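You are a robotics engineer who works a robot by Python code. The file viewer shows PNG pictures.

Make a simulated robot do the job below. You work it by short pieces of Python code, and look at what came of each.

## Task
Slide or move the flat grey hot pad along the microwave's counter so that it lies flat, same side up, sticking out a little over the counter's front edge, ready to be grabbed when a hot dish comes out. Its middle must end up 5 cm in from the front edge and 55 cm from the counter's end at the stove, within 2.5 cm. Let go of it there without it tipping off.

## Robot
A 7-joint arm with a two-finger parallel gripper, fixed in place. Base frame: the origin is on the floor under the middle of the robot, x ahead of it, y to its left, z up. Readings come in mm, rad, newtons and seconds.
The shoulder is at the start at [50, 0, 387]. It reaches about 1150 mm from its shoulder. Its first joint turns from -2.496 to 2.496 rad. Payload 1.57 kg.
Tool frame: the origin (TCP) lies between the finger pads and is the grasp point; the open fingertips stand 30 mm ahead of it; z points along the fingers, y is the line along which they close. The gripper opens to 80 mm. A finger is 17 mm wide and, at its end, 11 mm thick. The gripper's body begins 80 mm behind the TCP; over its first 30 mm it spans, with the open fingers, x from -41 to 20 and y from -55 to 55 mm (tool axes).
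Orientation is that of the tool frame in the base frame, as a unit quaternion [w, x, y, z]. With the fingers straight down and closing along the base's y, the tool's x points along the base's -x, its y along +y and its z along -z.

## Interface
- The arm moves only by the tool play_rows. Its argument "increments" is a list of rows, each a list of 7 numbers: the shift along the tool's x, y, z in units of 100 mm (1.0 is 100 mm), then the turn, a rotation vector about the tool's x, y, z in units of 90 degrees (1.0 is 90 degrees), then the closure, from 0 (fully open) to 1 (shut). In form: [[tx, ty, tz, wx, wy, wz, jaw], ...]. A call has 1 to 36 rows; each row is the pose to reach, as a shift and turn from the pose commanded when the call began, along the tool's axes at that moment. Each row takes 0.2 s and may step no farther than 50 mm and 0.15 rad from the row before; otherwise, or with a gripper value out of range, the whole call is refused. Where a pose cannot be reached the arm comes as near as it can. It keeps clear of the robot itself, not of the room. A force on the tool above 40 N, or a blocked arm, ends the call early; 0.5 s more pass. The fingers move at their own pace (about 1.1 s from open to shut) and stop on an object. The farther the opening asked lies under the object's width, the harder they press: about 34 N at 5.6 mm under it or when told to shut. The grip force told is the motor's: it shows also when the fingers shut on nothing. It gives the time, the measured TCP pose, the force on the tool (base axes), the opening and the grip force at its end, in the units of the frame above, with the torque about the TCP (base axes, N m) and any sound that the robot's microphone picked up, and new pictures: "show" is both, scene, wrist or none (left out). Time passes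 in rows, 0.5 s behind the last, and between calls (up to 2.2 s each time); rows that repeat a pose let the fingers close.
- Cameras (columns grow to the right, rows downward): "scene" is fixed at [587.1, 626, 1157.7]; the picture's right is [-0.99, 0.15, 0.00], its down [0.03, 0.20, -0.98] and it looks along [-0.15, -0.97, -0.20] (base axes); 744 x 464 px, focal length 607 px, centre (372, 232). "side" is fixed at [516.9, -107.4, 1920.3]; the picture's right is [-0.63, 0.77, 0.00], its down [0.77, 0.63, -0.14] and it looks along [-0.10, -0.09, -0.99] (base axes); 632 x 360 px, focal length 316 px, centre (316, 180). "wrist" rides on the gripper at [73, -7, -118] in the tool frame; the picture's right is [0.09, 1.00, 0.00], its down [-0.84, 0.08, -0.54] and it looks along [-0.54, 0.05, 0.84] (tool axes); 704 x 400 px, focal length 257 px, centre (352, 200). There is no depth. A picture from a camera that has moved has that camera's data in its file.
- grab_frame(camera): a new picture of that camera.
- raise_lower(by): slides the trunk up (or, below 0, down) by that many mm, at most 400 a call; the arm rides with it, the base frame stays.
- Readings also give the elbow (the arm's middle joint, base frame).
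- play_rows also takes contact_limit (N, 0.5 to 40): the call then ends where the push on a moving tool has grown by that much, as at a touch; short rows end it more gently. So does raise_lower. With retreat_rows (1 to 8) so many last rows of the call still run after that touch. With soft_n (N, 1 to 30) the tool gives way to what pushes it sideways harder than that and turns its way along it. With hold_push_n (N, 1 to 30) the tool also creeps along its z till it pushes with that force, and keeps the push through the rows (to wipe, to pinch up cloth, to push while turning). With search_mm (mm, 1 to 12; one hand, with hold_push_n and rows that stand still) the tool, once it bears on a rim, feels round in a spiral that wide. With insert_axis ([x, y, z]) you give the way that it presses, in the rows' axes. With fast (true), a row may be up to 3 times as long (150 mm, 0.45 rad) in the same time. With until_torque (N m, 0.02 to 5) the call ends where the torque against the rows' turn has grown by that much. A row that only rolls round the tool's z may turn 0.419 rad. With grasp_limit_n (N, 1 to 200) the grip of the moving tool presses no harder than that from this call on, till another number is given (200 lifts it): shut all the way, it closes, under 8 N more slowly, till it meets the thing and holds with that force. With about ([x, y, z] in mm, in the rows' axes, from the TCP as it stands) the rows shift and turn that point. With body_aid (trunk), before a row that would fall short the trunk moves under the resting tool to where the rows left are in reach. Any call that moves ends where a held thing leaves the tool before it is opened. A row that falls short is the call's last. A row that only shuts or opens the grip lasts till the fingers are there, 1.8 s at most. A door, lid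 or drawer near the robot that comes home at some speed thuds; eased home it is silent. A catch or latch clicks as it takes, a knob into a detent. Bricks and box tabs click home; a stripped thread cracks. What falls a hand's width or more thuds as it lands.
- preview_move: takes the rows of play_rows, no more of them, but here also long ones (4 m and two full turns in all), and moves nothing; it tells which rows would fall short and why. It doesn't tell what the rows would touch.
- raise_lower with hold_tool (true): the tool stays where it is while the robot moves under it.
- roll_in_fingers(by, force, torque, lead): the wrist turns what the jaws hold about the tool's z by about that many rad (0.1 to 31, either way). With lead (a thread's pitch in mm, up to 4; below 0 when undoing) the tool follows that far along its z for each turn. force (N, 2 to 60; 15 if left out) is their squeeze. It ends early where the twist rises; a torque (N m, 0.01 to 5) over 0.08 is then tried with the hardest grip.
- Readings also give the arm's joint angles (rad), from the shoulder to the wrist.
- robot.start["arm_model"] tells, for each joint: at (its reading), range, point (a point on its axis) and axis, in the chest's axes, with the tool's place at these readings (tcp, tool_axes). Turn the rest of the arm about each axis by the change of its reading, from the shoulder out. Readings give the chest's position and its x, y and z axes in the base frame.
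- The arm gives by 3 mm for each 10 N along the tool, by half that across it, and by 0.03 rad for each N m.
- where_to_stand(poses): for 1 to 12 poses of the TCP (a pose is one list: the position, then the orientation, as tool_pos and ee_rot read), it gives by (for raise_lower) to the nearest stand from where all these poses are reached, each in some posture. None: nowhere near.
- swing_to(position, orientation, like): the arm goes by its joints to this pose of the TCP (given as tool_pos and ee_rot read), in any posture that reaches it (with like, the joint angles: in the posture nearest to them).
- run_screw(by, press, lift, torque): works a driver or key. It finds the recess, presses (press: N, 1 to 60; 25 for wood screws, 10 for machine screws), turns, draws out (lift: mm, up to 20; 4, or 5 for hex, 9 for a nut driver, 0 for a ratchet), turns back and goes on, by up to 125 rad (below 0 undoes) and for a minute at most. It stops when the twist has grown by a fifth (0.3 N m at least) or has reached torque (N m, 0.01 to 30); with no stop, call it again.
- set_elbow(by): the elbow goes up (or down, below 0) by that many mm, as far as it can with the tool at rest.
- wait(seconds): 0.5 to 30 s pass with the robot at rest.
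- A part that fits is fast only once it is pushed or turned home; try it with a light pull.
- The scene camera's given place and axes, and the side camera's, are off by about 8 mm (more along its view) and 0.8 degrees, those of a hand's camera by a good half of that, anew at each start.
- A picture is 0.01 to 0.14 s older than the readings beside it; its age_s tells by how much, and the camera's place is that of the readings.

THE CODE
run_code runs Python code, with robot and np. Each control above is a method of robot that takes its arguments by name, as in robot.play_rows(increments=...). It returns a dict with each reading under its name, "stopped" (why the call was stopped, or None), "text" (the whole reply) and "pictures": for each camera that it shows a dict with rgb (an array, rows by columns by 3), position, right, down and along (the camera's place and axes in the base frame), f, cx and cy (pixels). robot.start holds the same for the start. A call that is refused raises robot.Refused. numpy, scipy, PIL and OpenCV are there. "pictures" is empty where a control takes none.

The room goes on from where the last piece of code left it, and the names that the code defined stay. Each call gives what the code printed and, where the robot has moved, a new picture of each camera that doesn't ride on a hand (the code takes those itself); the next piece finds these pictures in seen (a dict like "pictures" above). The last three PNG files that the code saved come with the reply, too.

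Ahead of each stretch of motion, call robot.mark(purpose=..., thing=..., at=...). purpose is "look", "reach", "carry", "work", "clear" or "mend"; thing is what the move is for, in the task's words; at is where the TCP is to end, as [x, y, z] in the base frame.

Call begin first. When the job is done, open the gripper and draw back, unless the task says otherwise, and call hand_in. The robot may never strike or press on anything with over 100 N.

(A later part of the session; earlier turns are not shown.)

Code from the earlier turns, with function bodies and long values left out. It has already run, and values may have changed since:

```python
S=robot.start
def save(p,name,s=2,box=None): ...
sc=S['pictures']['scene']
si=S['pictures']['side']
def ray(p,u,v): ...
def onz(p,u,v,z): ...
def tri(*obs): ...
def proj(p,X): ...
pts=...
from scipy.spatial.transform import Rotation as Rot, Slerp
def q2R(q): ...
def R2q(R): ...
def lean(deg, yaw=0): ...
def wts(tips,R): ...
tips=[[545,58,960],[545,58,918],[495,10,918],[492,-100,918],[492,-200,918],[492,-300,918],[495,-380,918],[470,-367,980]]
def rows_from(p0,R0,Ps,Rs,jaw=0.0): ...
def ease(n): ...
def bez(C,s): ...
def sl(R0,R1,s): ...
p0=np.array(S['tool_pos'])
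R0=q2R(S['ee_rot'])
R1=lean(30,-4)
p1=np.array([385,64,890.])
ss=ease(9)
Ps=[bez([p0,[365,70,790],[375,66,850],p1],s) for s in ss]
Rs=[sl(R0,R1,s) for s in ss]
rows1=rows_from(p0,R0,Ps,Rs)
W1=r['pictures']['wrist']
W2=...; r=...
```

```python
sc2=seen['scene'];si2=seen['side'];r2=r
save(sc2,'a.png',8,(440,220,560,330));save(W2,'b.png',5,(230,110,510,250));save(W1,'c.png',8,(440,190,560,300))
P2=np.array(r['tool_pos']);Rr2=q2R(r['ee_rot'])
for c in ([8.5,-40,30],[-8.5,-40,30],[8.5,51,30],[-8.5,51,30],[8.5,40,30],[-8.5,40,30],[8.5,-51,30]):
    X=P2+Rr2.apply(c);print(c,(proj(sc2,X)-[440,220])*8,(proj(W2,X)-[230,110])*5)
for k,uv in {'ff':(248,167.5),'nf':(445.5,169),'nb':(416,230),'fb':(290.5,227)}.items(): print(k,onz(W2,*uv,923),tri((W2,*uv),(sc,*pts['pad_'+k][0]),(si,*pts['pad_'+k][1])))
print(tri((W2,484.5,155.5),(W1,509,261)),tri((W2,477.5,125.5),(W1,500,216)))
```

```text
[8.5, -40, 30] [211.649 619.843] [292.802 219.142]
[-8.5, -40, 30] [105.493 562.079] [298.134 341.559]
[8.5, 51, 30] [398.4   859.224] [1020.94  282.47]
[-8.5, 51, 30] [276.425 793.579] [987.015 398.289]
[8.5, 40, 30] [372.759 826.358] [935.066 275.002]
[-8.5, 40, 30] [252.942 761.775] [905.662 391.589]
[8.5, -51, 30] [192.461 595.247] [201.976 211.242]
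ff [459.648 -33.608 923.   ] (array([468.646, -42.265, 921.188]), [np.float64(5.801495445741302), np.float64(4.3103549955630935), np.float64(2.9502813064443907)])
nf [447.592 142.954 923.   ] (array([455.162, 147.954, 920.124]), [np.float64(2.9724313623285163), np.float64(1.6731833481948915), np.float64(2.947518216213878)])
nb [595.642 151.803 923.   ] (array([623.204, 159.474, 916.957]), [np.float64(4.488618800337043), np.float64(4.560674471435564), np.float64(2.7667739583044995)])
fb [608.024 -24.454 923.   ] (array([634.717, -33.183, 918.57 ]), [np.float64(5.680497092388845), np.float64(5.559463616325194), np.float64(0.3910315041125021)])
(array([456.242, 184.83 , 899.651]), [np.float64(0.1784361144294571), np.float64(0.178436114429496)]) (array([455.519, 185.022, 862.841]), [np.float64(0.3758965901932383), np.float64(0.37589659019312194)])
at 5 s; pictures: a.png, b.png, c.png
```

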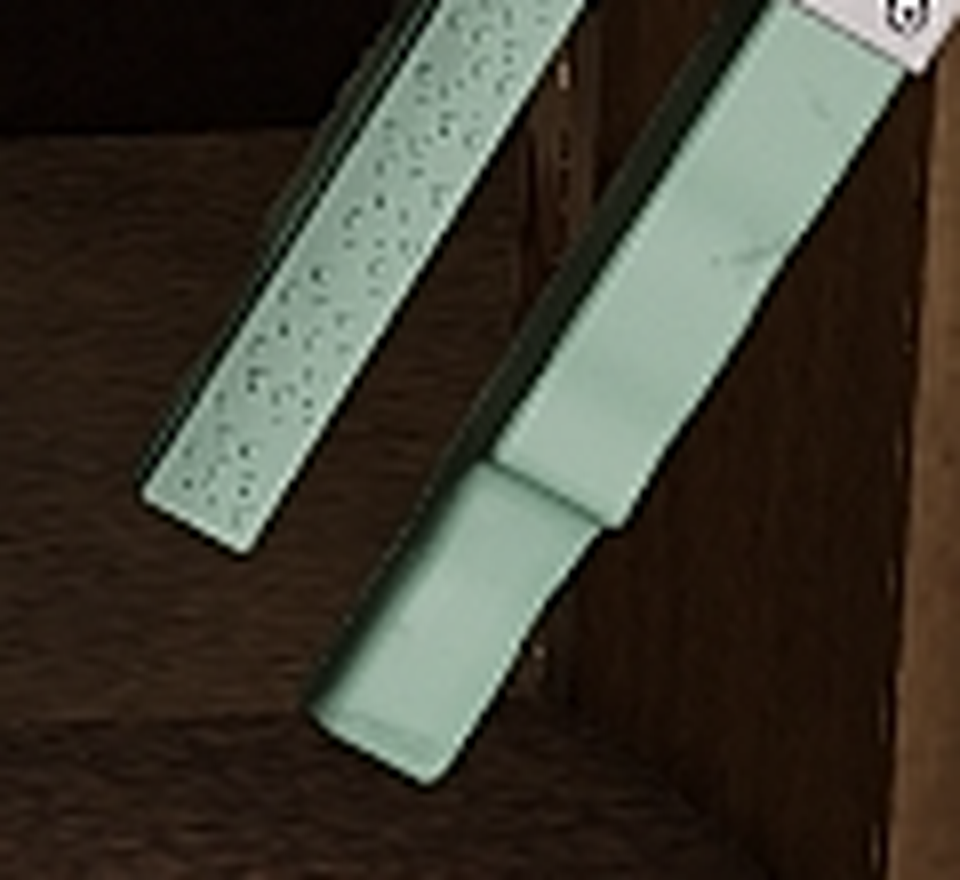

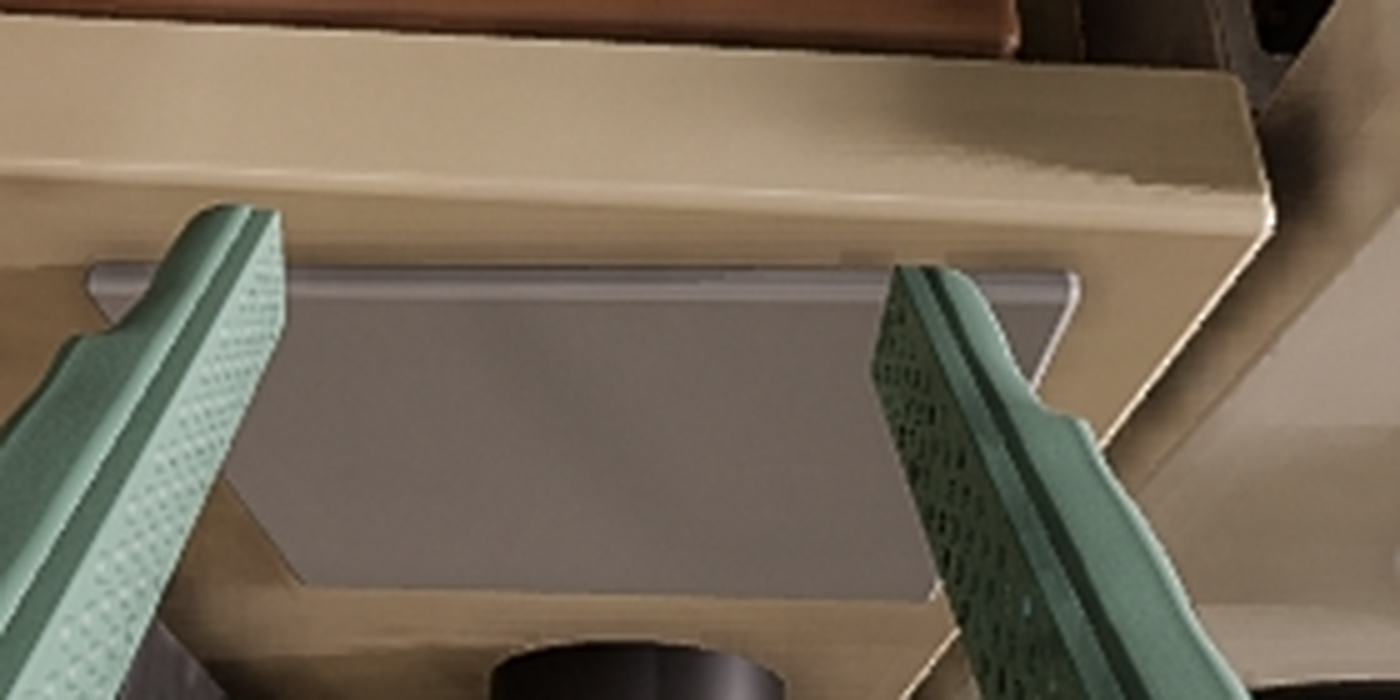

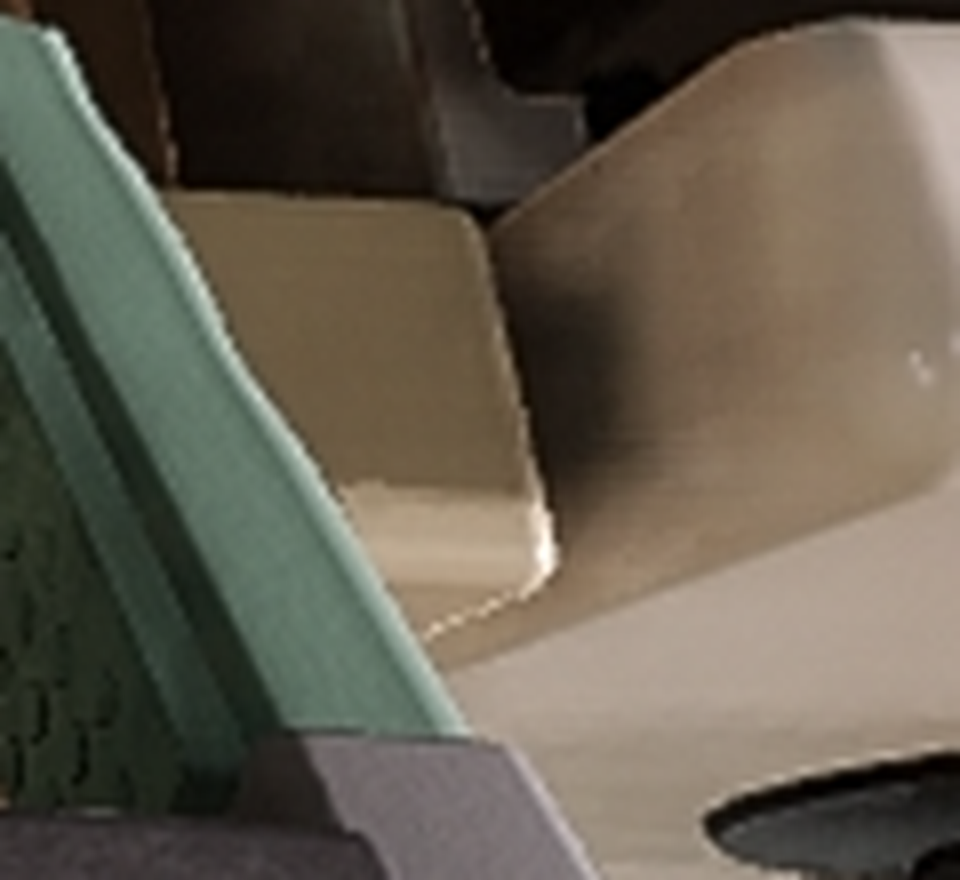

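```python
from scipy.optimize import least_squares
def corr(p,e):
    M=np.array([p['right'],p['down'],p['along']]).T
    M2=M@Rot.from_rotvec(e[3:]).as_matrix()
    q=dict(p);q['position']=np.array(p['position'])+M@e[:3];q['right'],q['down'],q['along']=M2.T;return q
def padc(g,k,top=True):
    cx,cy,th,a,b,zt=g
    sx={'f':-1,'b':1}[k[1]];sy={'f':-1,'n':1}[k[0]]
    c,s=np.cos(th),np.sin(th);return np.array([cx+c*sx*a/2-s*sy*b/2,cy+s*sx*a/2+c*sy*b/2,zt])
def linedist(p,A,B,uv):
    a=proj(p,A);b=proj(p,B);d=(b-a)/np.linalg.norm(b-a);w=np.array(uv)-a;return d[0]*w[1]-d[1]*w[0]
z5=lambda u,v:(230+u/5,110+v/5)
wobs={'ff':z5(84,285),'nf':z5(1083,295),'nb':z5(932,600),'fb':z5(302,585)}
def base_res(x):
    es,ei,ew=x[0:6],x[6:12],x[12:18];g=x[18:24];ex,ey,ez,eth,L=x[24:29]
    a,b,w1,w2=corr(sc,es),corr(si,ei),corr(W1,ew),corr(W2,ew)
    R=[es[:3]/[6,6,10],es[3:]/.01,ei[:3]/[6,6,10],ei[3:]/.01,ew[:3]/[3,3,5],ew[3:]/.006]
    for k in ('ff','nf','nb','fb'):
        X=padc(g,k);R+=[(proj(a,X)-pts['pad_'+k][0])/.8,(proj(b,X)-pts['pad_'+k][1])/.5,(proj(w2,X)-wobs[k])/1.]
    C=np.array([ex,ey,ez]);u=np.array([np.sin(eth),-np.cos(eth),0]);n=np.array([np.cos(eth),np.sin(eth),0])
    R+=[(proj(a,C)-(464.5,412))/1.2,(proj(b,C)-pts['c_near'][1])/.6,(proj(w2,C)-z5(1278,222))/1.2,(proj(w1,C)-(440+562/8,190+562/8))/1.5]
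    R+=[(proj(a,C+L*u)-pts['c_far'][0])/.8,(proj(b,C+L*u)-pts['c_far'][1])/.6]
    R+=[[linedist(b,C,C+200*n,(290+438/8,200+1120/8))/.6,linedist(a,C,C+200*n,(220,290+712/5))/1.2,linedist(w2,C,C+300*u,z5(0,168))/1.,(g[5]-ez-8)/1.5]]
    for c,uv in (([8.5,-40,30],(247,558)),([-8.5,-40,30],(140,497)),([8.5,51,30],(435,790)),([-8.5,51,30],(312,722))):
        R.append((proj(a,P2+Rr2.apply(c))-(440+uv[0]/8,220+uv[1]/8))/1.2)
    for c,uv in (([8.5,-40,30],(280,208)),([-8.5,-40,30],(286,328)),([8.5,40,30],(897,265)),([-8.5,40,30],(870,375))):
        R.append((proj(w2,P2+Rr2.apply(c))-z5(*uv))/1.2)
    return R
x0=np.r_[np.zeros(18),545,58,.06,167,195,915,445,183,907,0,1000]
sol=least_squares(lambda x:np.concatenate(base_res(x)),x0,x_scale='jac');X=sol.x
sd=np.sqrt(np.diag(np.linalg.inv(sol.jac.T@sol.jac)))
print(X[:18].reshape(3,6));print(X[18:]);print(sd[18:]);print(sol.cost,sol.fun.round(1))
```

```text
[[ 0.184  4.331  5.86  -0.008 -0.006  0.003]
 [ 0.324  1.356 -1.677 -0.004 -0.001 -0.002]
 [ 2.953  1.669 -8.079 -0.006  0.001  0.002]]
[ 549.852   62.16     0.064  167.029  196.072  916.82   446.956  187.726
  907.363   -0.002 1024.011]
[1.419 0.963 0.005 1.415 1.422 0.802 1.201 1.243 0.83  0.005 8.5  ]
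9.346104669121377 [ 0.   0.7  0.6 -0.8 -0.6  0.3  0.1  0.2 -0.2 -0.4 -0.1 -0.2  1.   0.6
 -1.6 -1.   0.2  0.4  0.6 -0.2  0.6  0.2 -0.3  0.5 -0.   1.  -0.2  0.1
 -0.6  0.2  0.6  0.6 -0.5 -0.  -0.1  0.4 -0.4 -0.4 -0.1 -0.1  0.2  0.4
 -1.  -0.   0.1 -0.5  0.  -0.2  0.7  0.8 -0.2  0.4 -0.1  0.   0.4 -0.9
 -0.9  1.  -0.  -0.7 -0.1 -0.4  0.2 -0.2  0.1  0.   0.4  0.3  0.4 -0.1
 -0.3 -0.5 -0.1 -0.2]
at 5 s; pictures: none, as the robot has not moved
```

```python
TIP=np.array([8,0,30.])
def tcp(tip,R): return np.array(tip,float)-R.apply(TIP)
pc=p1+[0,0,100];Rc=R1
for L,y0 in ((36,-6),(38,-6),(38,-10),(40,-6)):
    Ra=lean(L,y0);Rb=lean(L,y0-3.7)
    tp=[[480,63,955],[550,62,928],[550,62,913],[520,50,913],[498,10,913]]+[[497,y,913] for y in range(-40,-380,-40)]+[[497,-385,913],[490,-362,960]]
    Rs=[Ra]*4+[Rb]*(len(tp)-4)
    print(L,y0,robot.preview_move(increments=rows_from(pc,Rc,[tcp(t,R) for t,R in zip(tp,Rs)],Rs))['text'])
```

```text
36 -6 every row is in reach
38 -6 every row is in reach
38 -10 every row is in reach
40 -6 every row is in reach
at 5 s; pictures: scene, side
```

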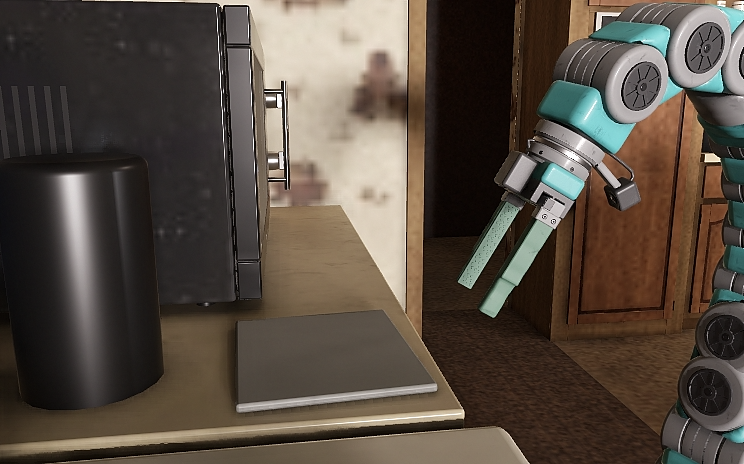

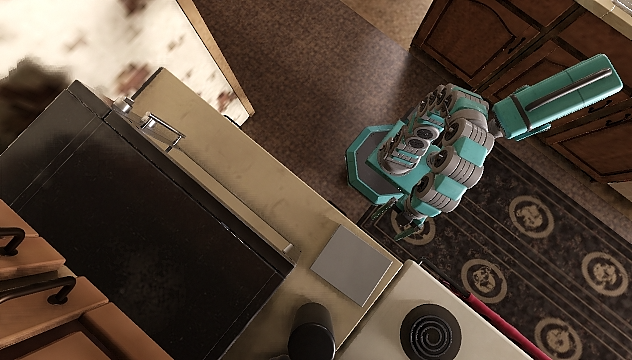

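```python
Ra=lean(37,-6);pa=tcp([551,62,927],Ra)
ss=ease(8)
Ps=[bez([pc,pc+[70,0,0],pa+[-10,0,25],pa],s) for s in ss];Rs=[sl(Rc,Ra,s) for s in ss]
robot.mark(purpose='reach',thing='grey hot pad',at=[float(v) for v in tcp([551,62,916],Ra)])
r=robot.play_rows(increments=rows_from(pc,Rc,Ps,Rs),show='wrist');print(r['text']);W3=r['pictures']['wrist'];r3=r
print('tip',np.array(r['tool_pos'])+q2R(r['ee_rot']).apply(TIP), q2R(r['ee_rot']).as_matrix())
if not r['stopped']:
    Ps=[pa-[0,0,d] for d in (3,6,7.5,9,10,11,12,13,14,15,16,17,18,19)]
    r=robot.play_rows(increments=rows_from(pa,Ra,Ps,[Ra]*len(Ps)),contact_limit=5,show='wrist');print(r['text']);W4=r['pictures']['wrist'];save(W4,'w.png');r4=r
    print('tip',np.array(r['tool_pos'])+q2R(r['ee_rot']).apply(TIP), q2R(r['ee_rot']).as_matrix())
```

```text
time: 7.8
tool_pos: [539.9, 64.2, 955.2]
ee_rot: [0.317, 0.048, 0.947, -0.019]
ft_force: [0.1, 0.7, 0.2]
torque: [0.02, -0.02, -0.02]
width: 79.8
finger_force: 0.0
joint angles: [-0.258, 0.0, -0.026, 0.291, -0.192, 0.459, 0.353]
elbow: [157.2, 43.8, 1106.5]
joints allow a turn about the tool's z of: [2.967, -3.665]
trunk travel left (down, up): [-207.0, 3.0]
chest position: [0.3, -7.5, 572.6]
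chest axes: [[1.0, 0.0, -0.0006], [0.0, 0.9999, 0.0135], [0.0006, -0.0135, 0.9999]]
tip [551.503  62.838 926.433] [[-0.794  0.103  0.599]
 [ 0.079  0.995 -0.066]
 [-0.602 -0.006 -0.798]]
time: 9.6
tool_pos: [538.9, 64.4, 947.8]
ee_rot: [0.319, 0.05, 0.946, -0.017]
ft_force: [-0.2, 0.0, 0.7]
torque: [-0.04, -0.01, 0.05]
width: 79.8
finger_force: 0.0
joint angles: [-0.257, -0.005, -0.026, 0.304, -0.188, 0.445, 0.36]
elbow: [154.8, 43.2, 1106.4]
joints allow a turn about the tool's z of: [3.142, -3.665]
trunk travel left (down, up): [-207.0, 3.0]
chest position: [0.2, -7.5, 572.6]
chest axes: [[1.0, 0.0, -0.0004], [0.0, 0.9999, 0.0135], [0.0004, -0.0135, 0.9999]]
stopped in row 6: the force on the tool changed by as much as was asked; the commanded pose now lies on the row's line, as far along as the tool got
tip [550.634  63.147 919.082] [[-0.791  0.106  0.602]
 [ 0.084  0.994 -0.064]
 [-0.606 -0.    -0.796]]
at 10 s; pictures: scene, side, w.png
```

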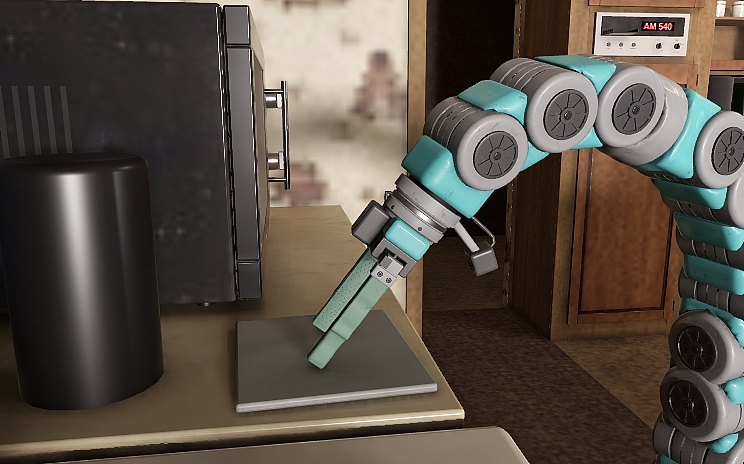

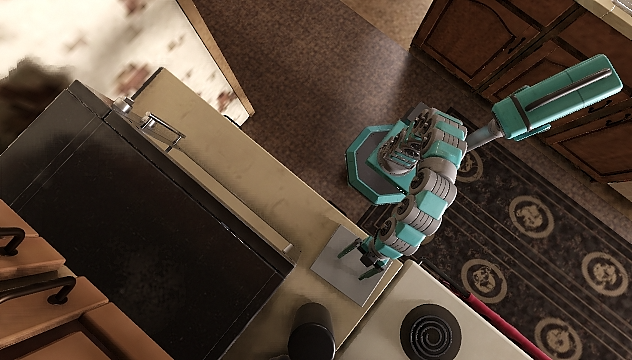

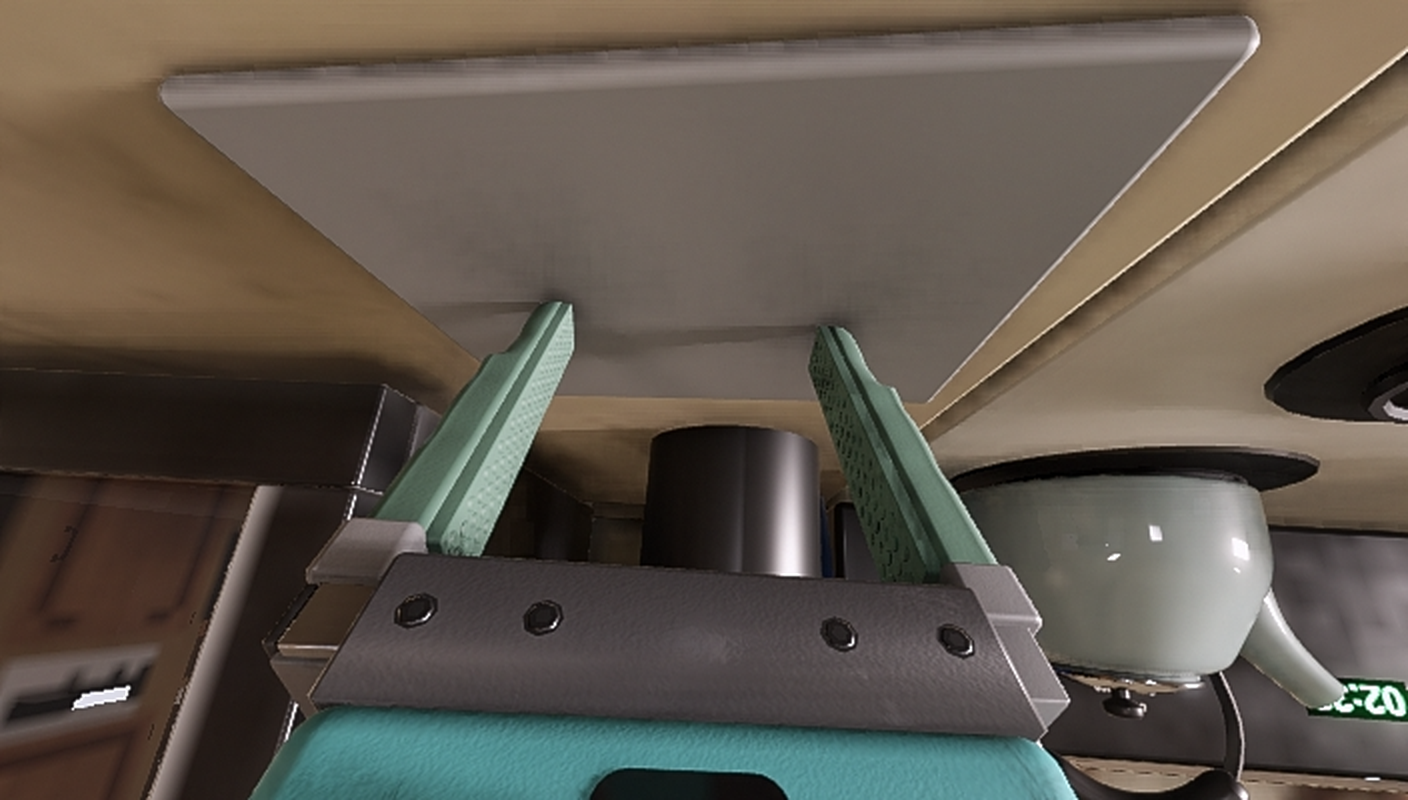

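```python
pcmd=np.array([pa[0],pa[1],r['tool_pos'][2]]);tip0=pcmd+Ra.apply(TIP)
Rb=lean(37,-9.7);Rm=lean(37,-8)
ss=ease(12)
tp=[tip0-[0,0,1],tip0-[0,0,1.8],tip0-[0,0,1.8],tip0-[0,0,1.8]]+[tip0+bez([[0,0,-1.8],[-42,-10,-1.8],[-50,-60,-1.8]],s) for s in ss]
Rs=[Ra]*4+[sl(Ra,Rm,s) for s in ss]
Ps=[tcp(t,R) for t,R in zip(tp,Rs)]
robot.mark(purpose='work',thing='grey hot pad',at=[float(v) for v in tcp([497.5,-362,918],Rb)])
r=robot.play_rows(increments=rows_from(pcmd,Ra,Ps,Rs),hold_push_n=9,insert_axis=[float(v) for v in Ra.inv().apply([0,0,-1])],show='wrist');print(r['text']);W5=r['pictures']['wrist'];save(W5,'w.png');r5=r
print('tip',np.array(r['tool_pos'])+q2R(r['ee_rot']).apply(TIP), q2R(r['ee_rot']).as_matrix(),Ps[-1])
```

```text
time: 13.1
tool_pos: [489.2, 6.4, 947.7]
ee_rot: [0.323, 0.062, 0.944, -0.021]
ft_force: [-0.4, 3.9, 9.0]
torque: [-0.12, -0.09, 0.1]
width: 79.3
finger_force: 0.1
joint angles: [-0.195, -0.061, 0.009, 0.351, -0.232, 0.433, 0.312]
elbow: [99.1, 4.3, 1105.4]
joints allow a turn about the tool's z of: [1.047, -3.84]
trunk travel left (down, up): [-207.0, 3.0]
chest position: [-0.3, -7.3, 572.7]
chest axes: [[1.0, 0.0001, 0.0006], [-0.0001, 0.9999, 0.0132], [-0.0006, -0.0132, 0.9999]]
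tip [501.152   4.837 919.087] [[-0.784  0.131  0.607]
 [ 0.104  0.991 -0.08 ]
 [-0.613  0.    -0.79 ]] [489.448   3.624 946.   ]
at 13 s; pictures: scene, side, w.png
```

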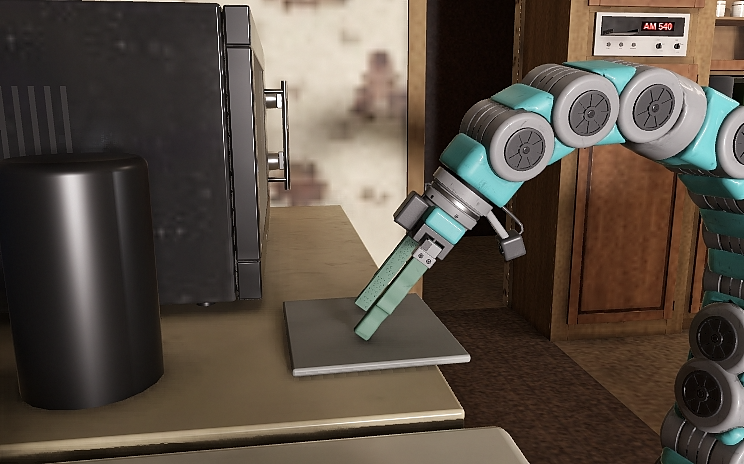

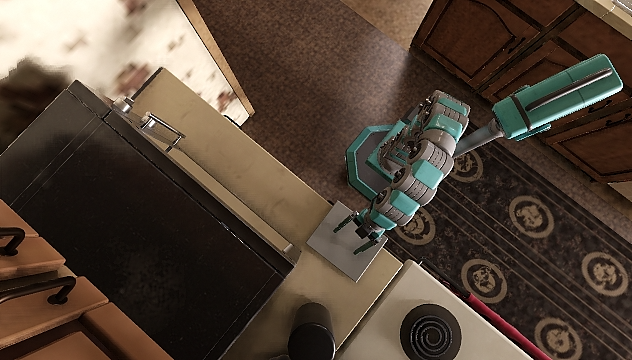

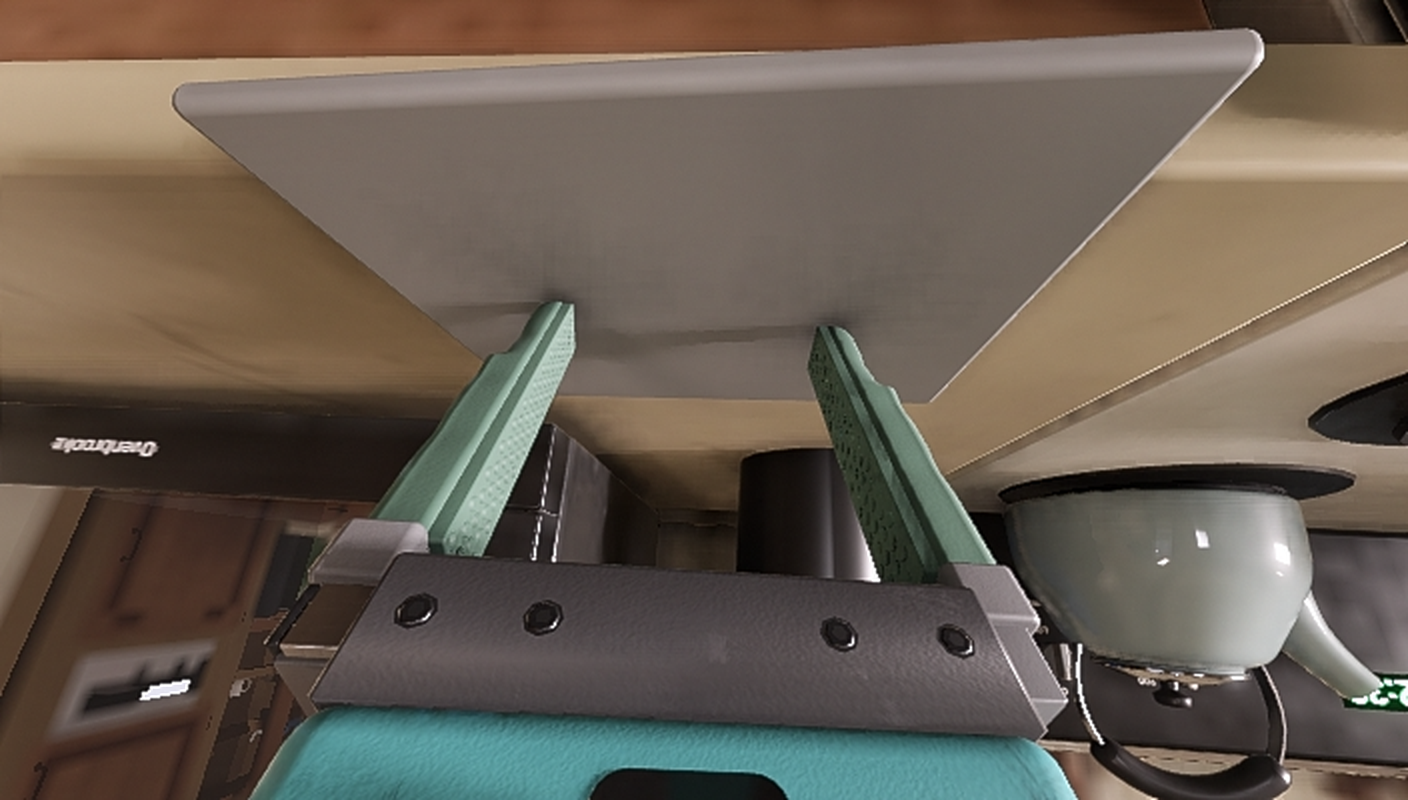

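```python
pcmd=Ps[-1];tip1=tp[-1]
n=30
v=np.minimum(1,np.minimum(np.arange(1,n+1),np.arange(n,0,-1))/5);ss=np.cumsum(v)/v.sum()
goal=np.array([497.5,-364.,tip1[2]])
tp=[tip1+(goal-tip1)*s for s in ss];Rs=[sl(Rm,Rb,s) for s in ss];Ps=[tcp(t,R) for t,R in zip(tp,Rs)]
rows=rows_from(pcmd,Rm,Ps,Rs)
pv=robot.preview_move(increments=rows)['text'];print(pv)
if pv.startswith('every row'):
    robot.mark(purpose='work',thing='grey hot pad',at=[float(v) for v in Ps[-1]])
    r=robot.play_rows(increments=rows,hold_push_n=9,insert_axis=[float(v) for v in Rm.inv().apply([0,0,-1])],show='wrist');print(r['text']);W6=r['pictures']['wrist'];save(W6,'w.png');r6=r
    print('tip',np.array(r['tool_pos'])+q2R(r['ee_rot']).apply(TIP), q2R(r['ee_rot']).as_matrix(),Ps[-1])
```

```text
every row is in reach
time: 19.4
tool_pos: [486.3, -360.5, 946.8]
ee_rot: [0.32, 0.077, 0.944, -0.026]
ft_force: [0.6, 4.2, 8.0]
torque: [-0.05, -0.08, 0.08]
width: 79.8
finger_force: 0.1
joint angles: [0.035, 0.026, 0.33, 0.168, -0.555, 0.527, -0.41]
elbow: [146.1, -196.1, 1066.2]
joints allow a turn about the tool's z of: [3.491, -2.618]
trunk travel left (down, up): [-207.0, 3.0]
chest position: [-0.0, -7.9, 572.7]
chest axes: [[1.0, 0.0, 0.0001], [0.0, 0.9999, 0.0142], [-0.0001, -0.0142, 0.9999]]
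tip [ 498.035 -362.421  918.119] [[-0.783  0.162  0.6  ]
 [ 0.129  0.987 -0.098]
 [-0.608  0.    -0.794]] [ 486.001 -362.035  946.   ]
at 19 s; pictures: scene, side, w.png
```

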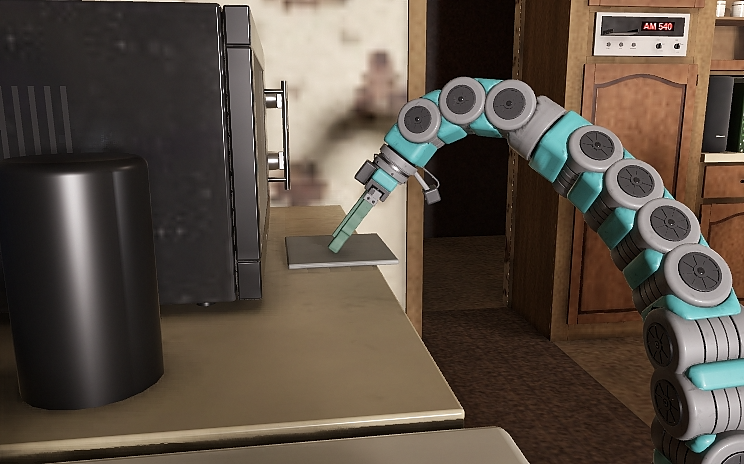

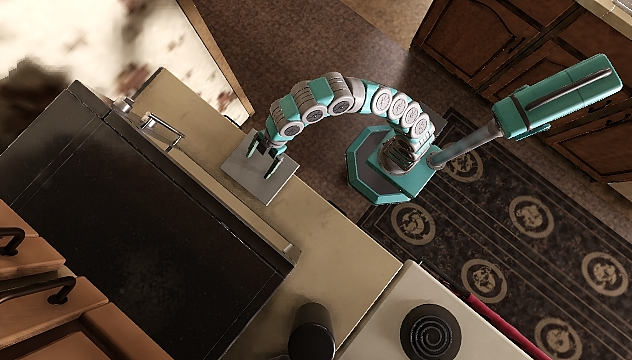

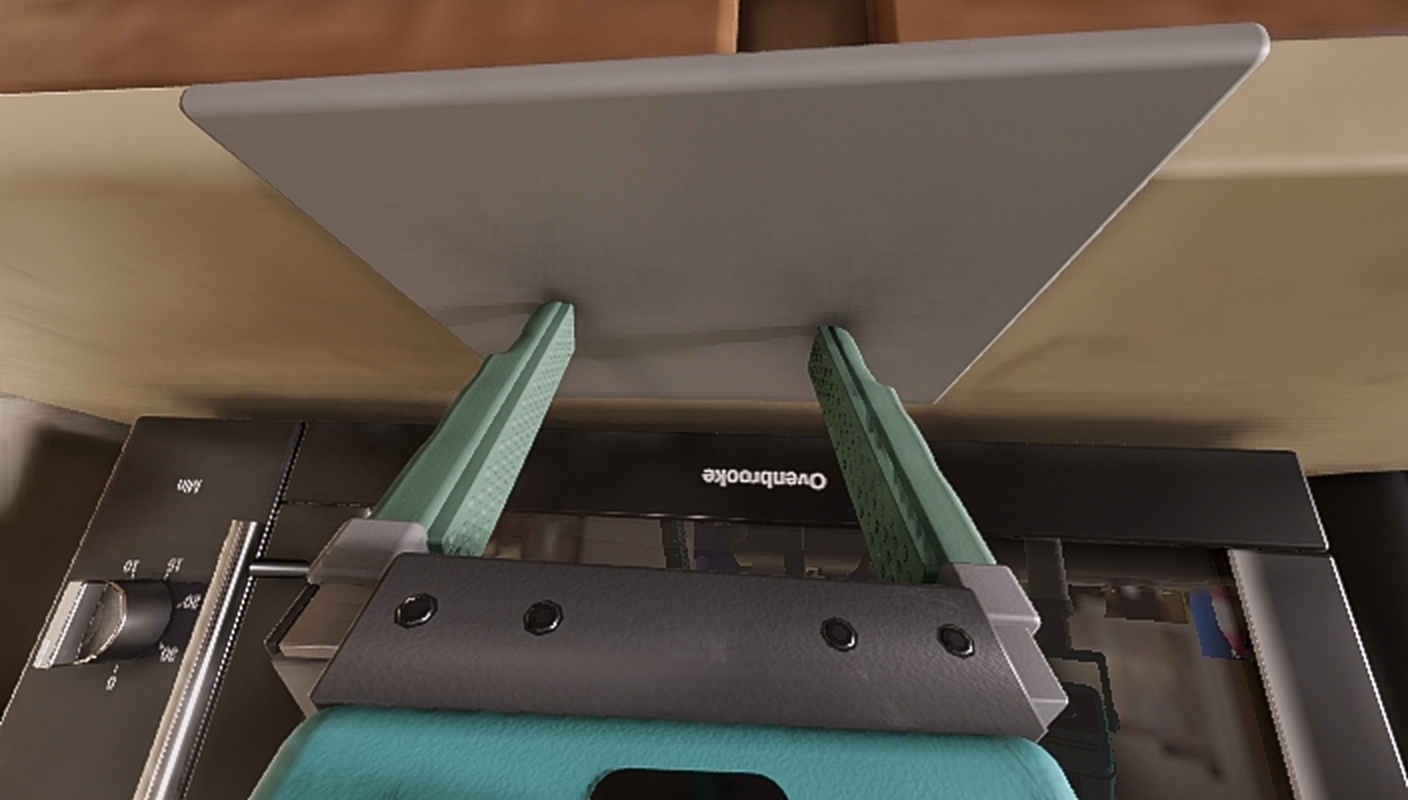

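```python
from PIL import ImageDraw
a=corr(seen['scene'],X[0:6]);b=corr(seen['side'],X[6:12])
save(b,'b.png',10,(205,115,315,220));save(a,'a.png',9,(270,210,420,290))
g=[496.5,-362.3,0,167,196,917]
for k in ('ff','nf','nb','fb'): print(k,(proj(b,padc(g,k))-[205,115])*10,(proj(a,padc(g,k))-[270,210])*9)
```

```text
ff [483.936 130.13 ] [969.094 206.211]
nf [941.622 504.104] [1151.373  444.257]
nb [604.425 903.491] [163.073 486.078]
fb [144.626 516.793] [147.698 235.524]
at 19 s; pictures: b.png, a.png
```

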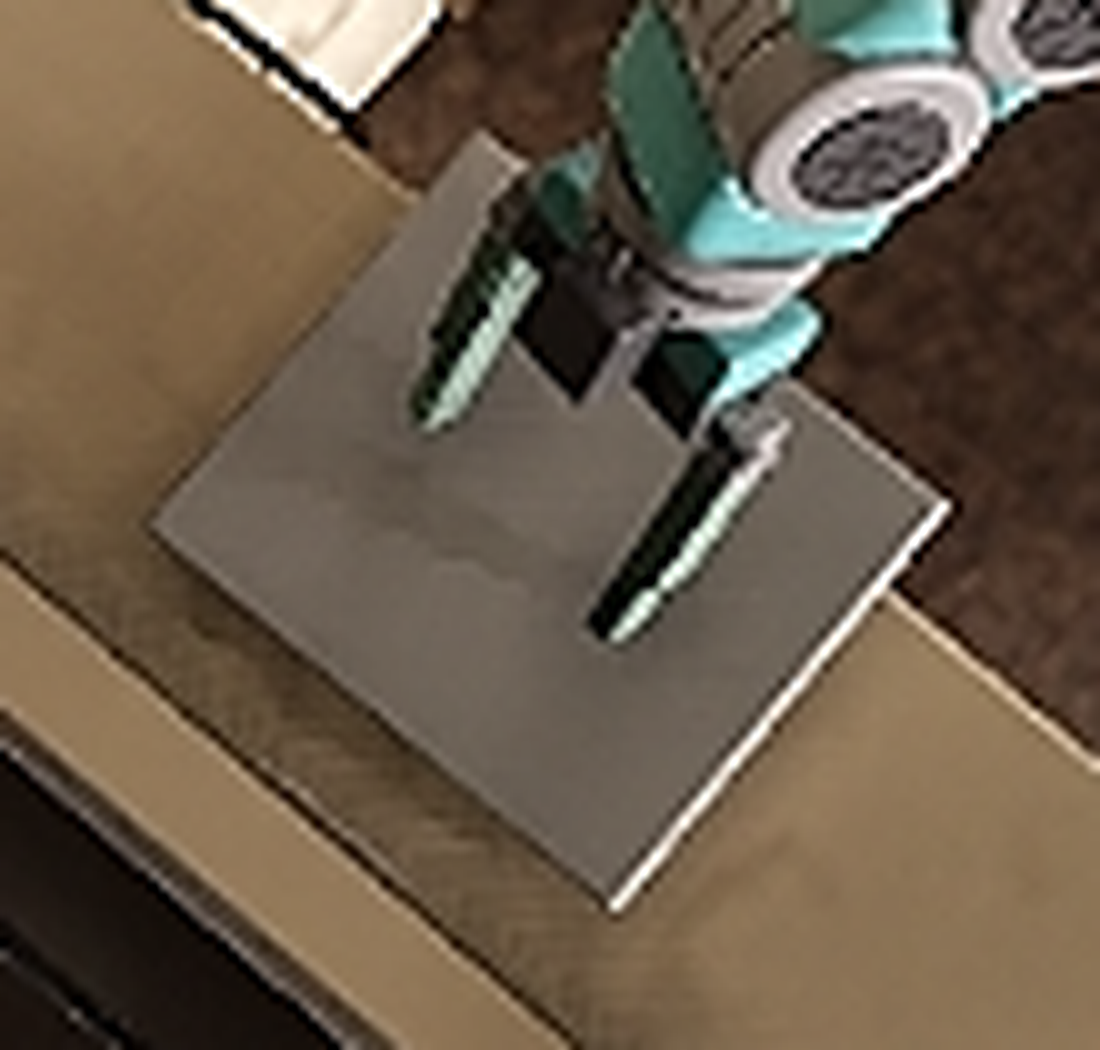

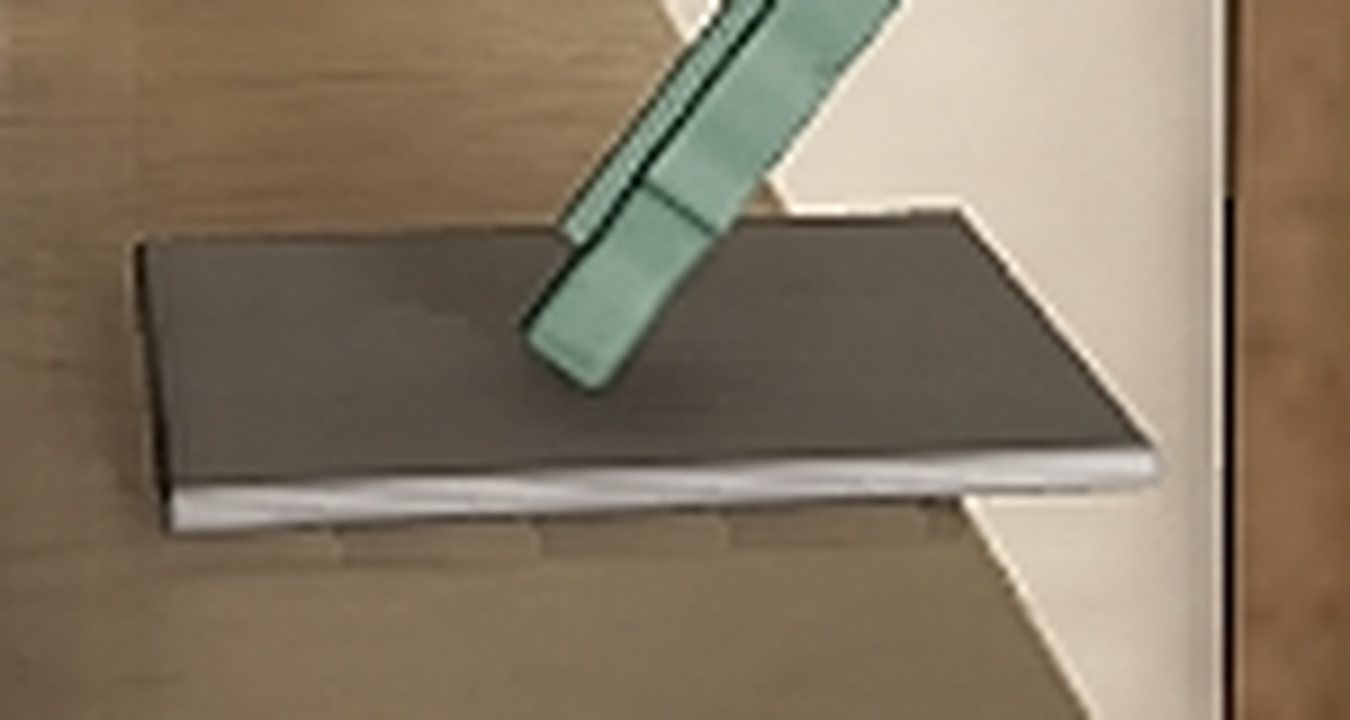

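```python
pcmd=Ps[-1];ss=ease(9)
Pr=[pcmd+bez([[0,0,0],[0,0,50],[-30,15,80],[-110,55,90]],s) for s in ss]
rows=rows_from(pcmd,Rb,Pr,[Rb]*len(Pr))
pv=robot.preview_move(increments=rows)['text'];print(pv)
if pv.startswith('every row'):
    robot.mark(purpose='clear',thing='grey hot pad',at=[float(v) for v in Pr[-1]])
    r=robot.play_rows(increments=rows,show='wrist');print(r['text']);save(r['pictures']['wrist'],'w.png')
    f=robot.grab_frame(camera='side')['pictures']['side'];save(f,'b.png',10,(205,115,315,220))
```

```text
every row is in reach
time: 22.2
tool_pos: [376.6, -306.6, 1031.6]
ee_rot: [0.317, 0.079, 0.945, -0.027]
ft_force: [0.6, 0.9, 0.1]
torque: [-0.01, 0.01, 0.01]
width: 79.8
finger_force: 0.0
joint angles: [0.044, -0.035, 0.25, 0.154, -0.529, 0.62, -0.36]
elbow: [61.0, -149.9, 1107.2]
joints allow a turn about the tool's z of: [3.491, -2.967]
trunk travel left (down, up): [-207.0, 3.0]
chest position: [1.0, -9.1, 573.6]
chest axes: [[1.0, 0.0, 0.0001], [0.0, 0.9999, 0.015], [-0.0001, -0.015, 0.9999]]
at 22 s; pictures: scene, side, w.png, b.png
```

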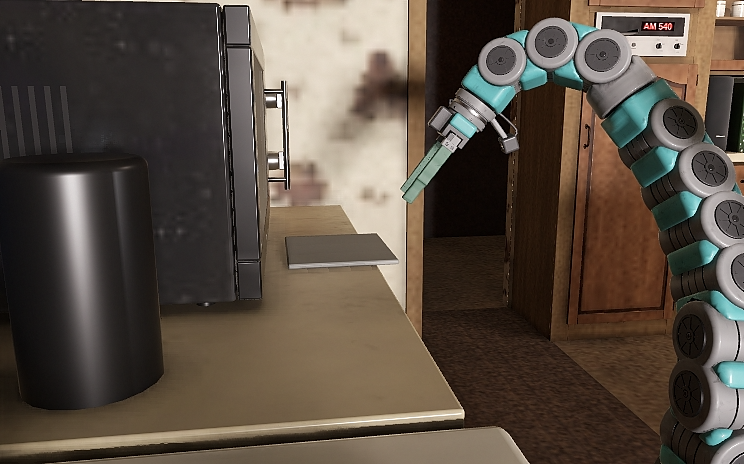

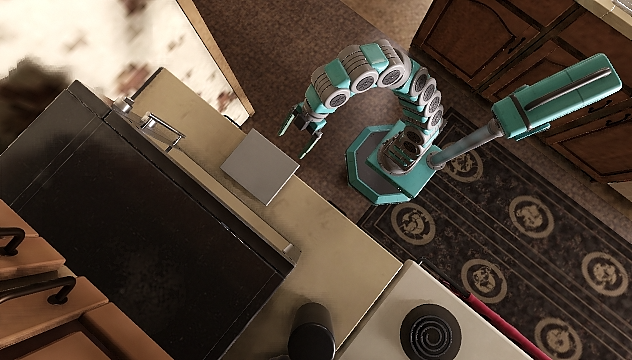

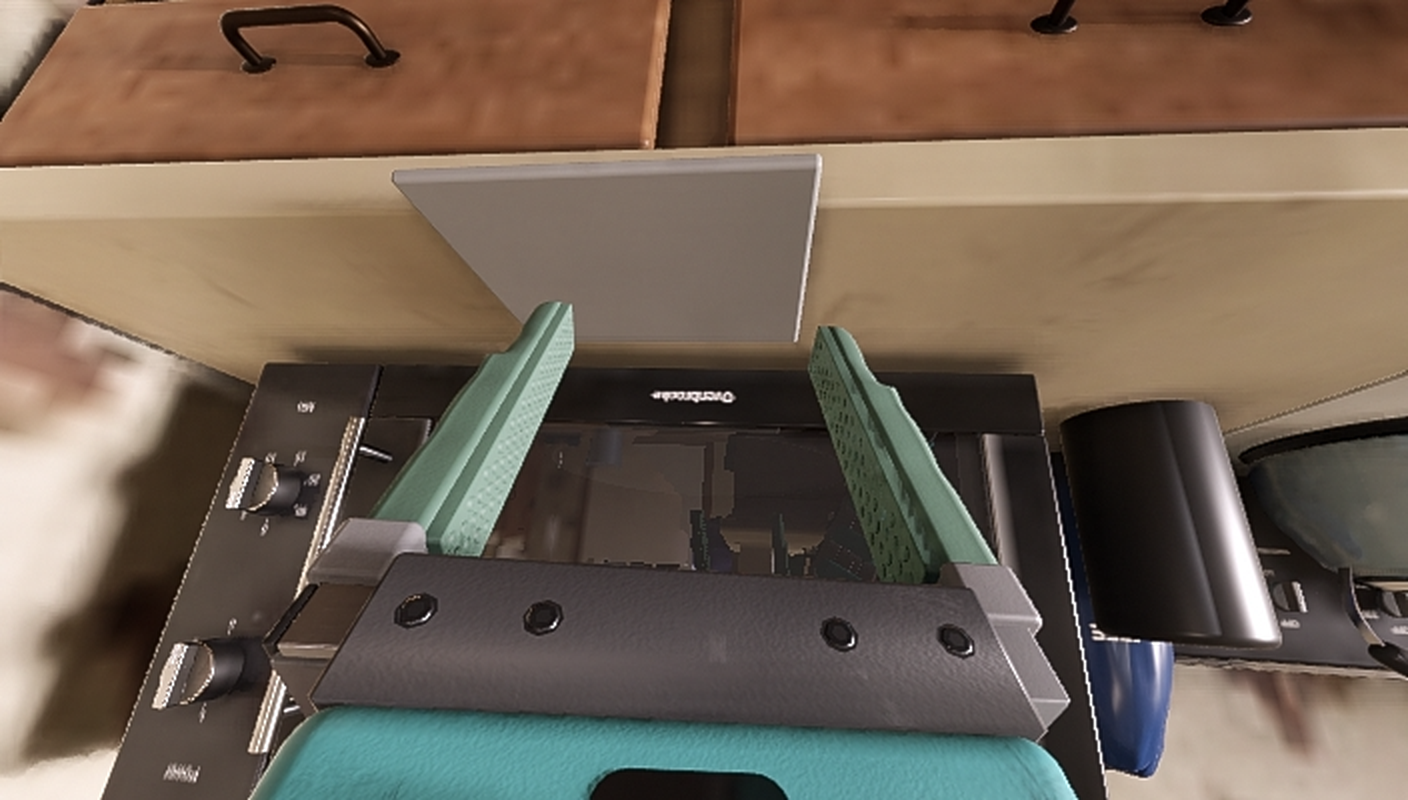

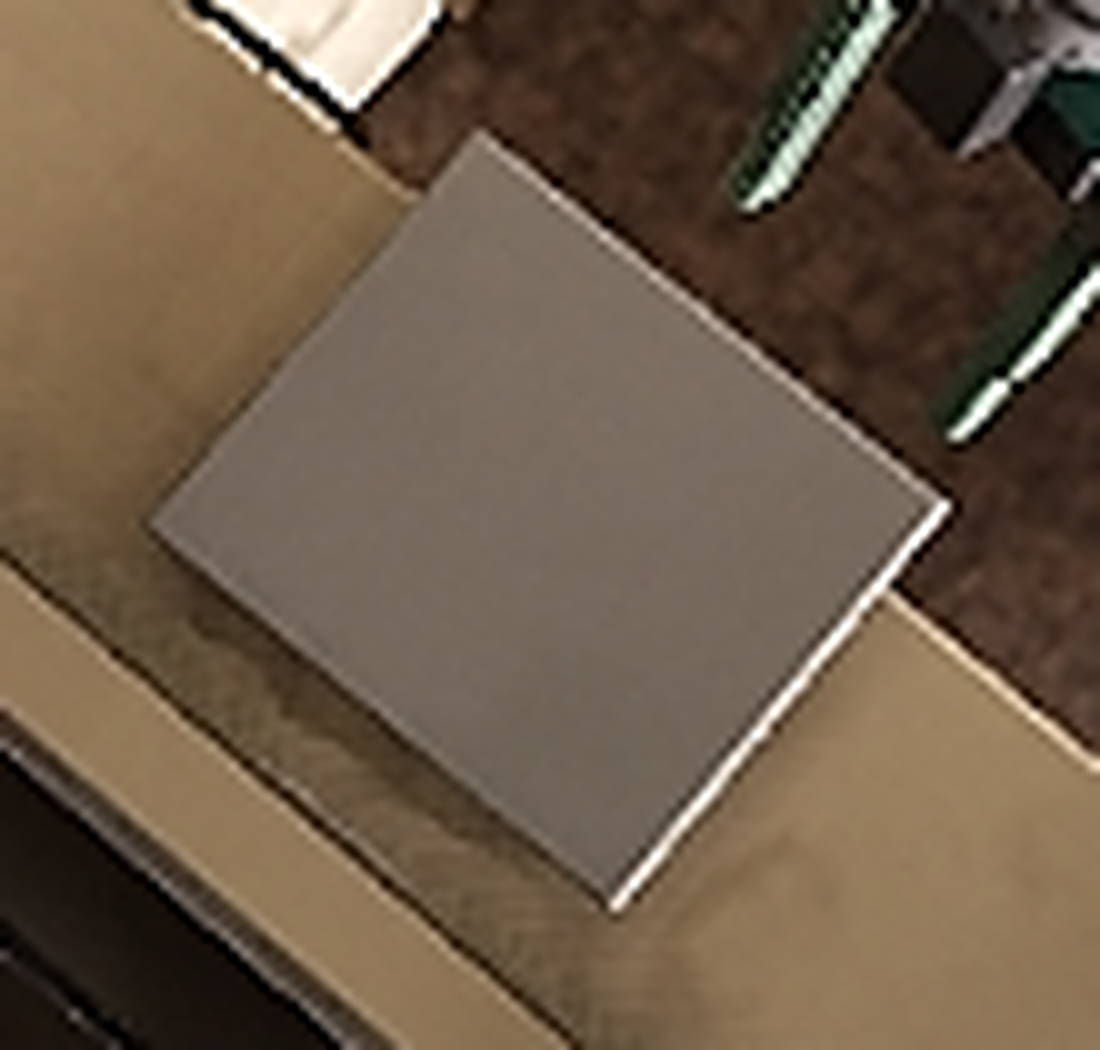

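Request:
hand_in()

```text
Handed in.
```

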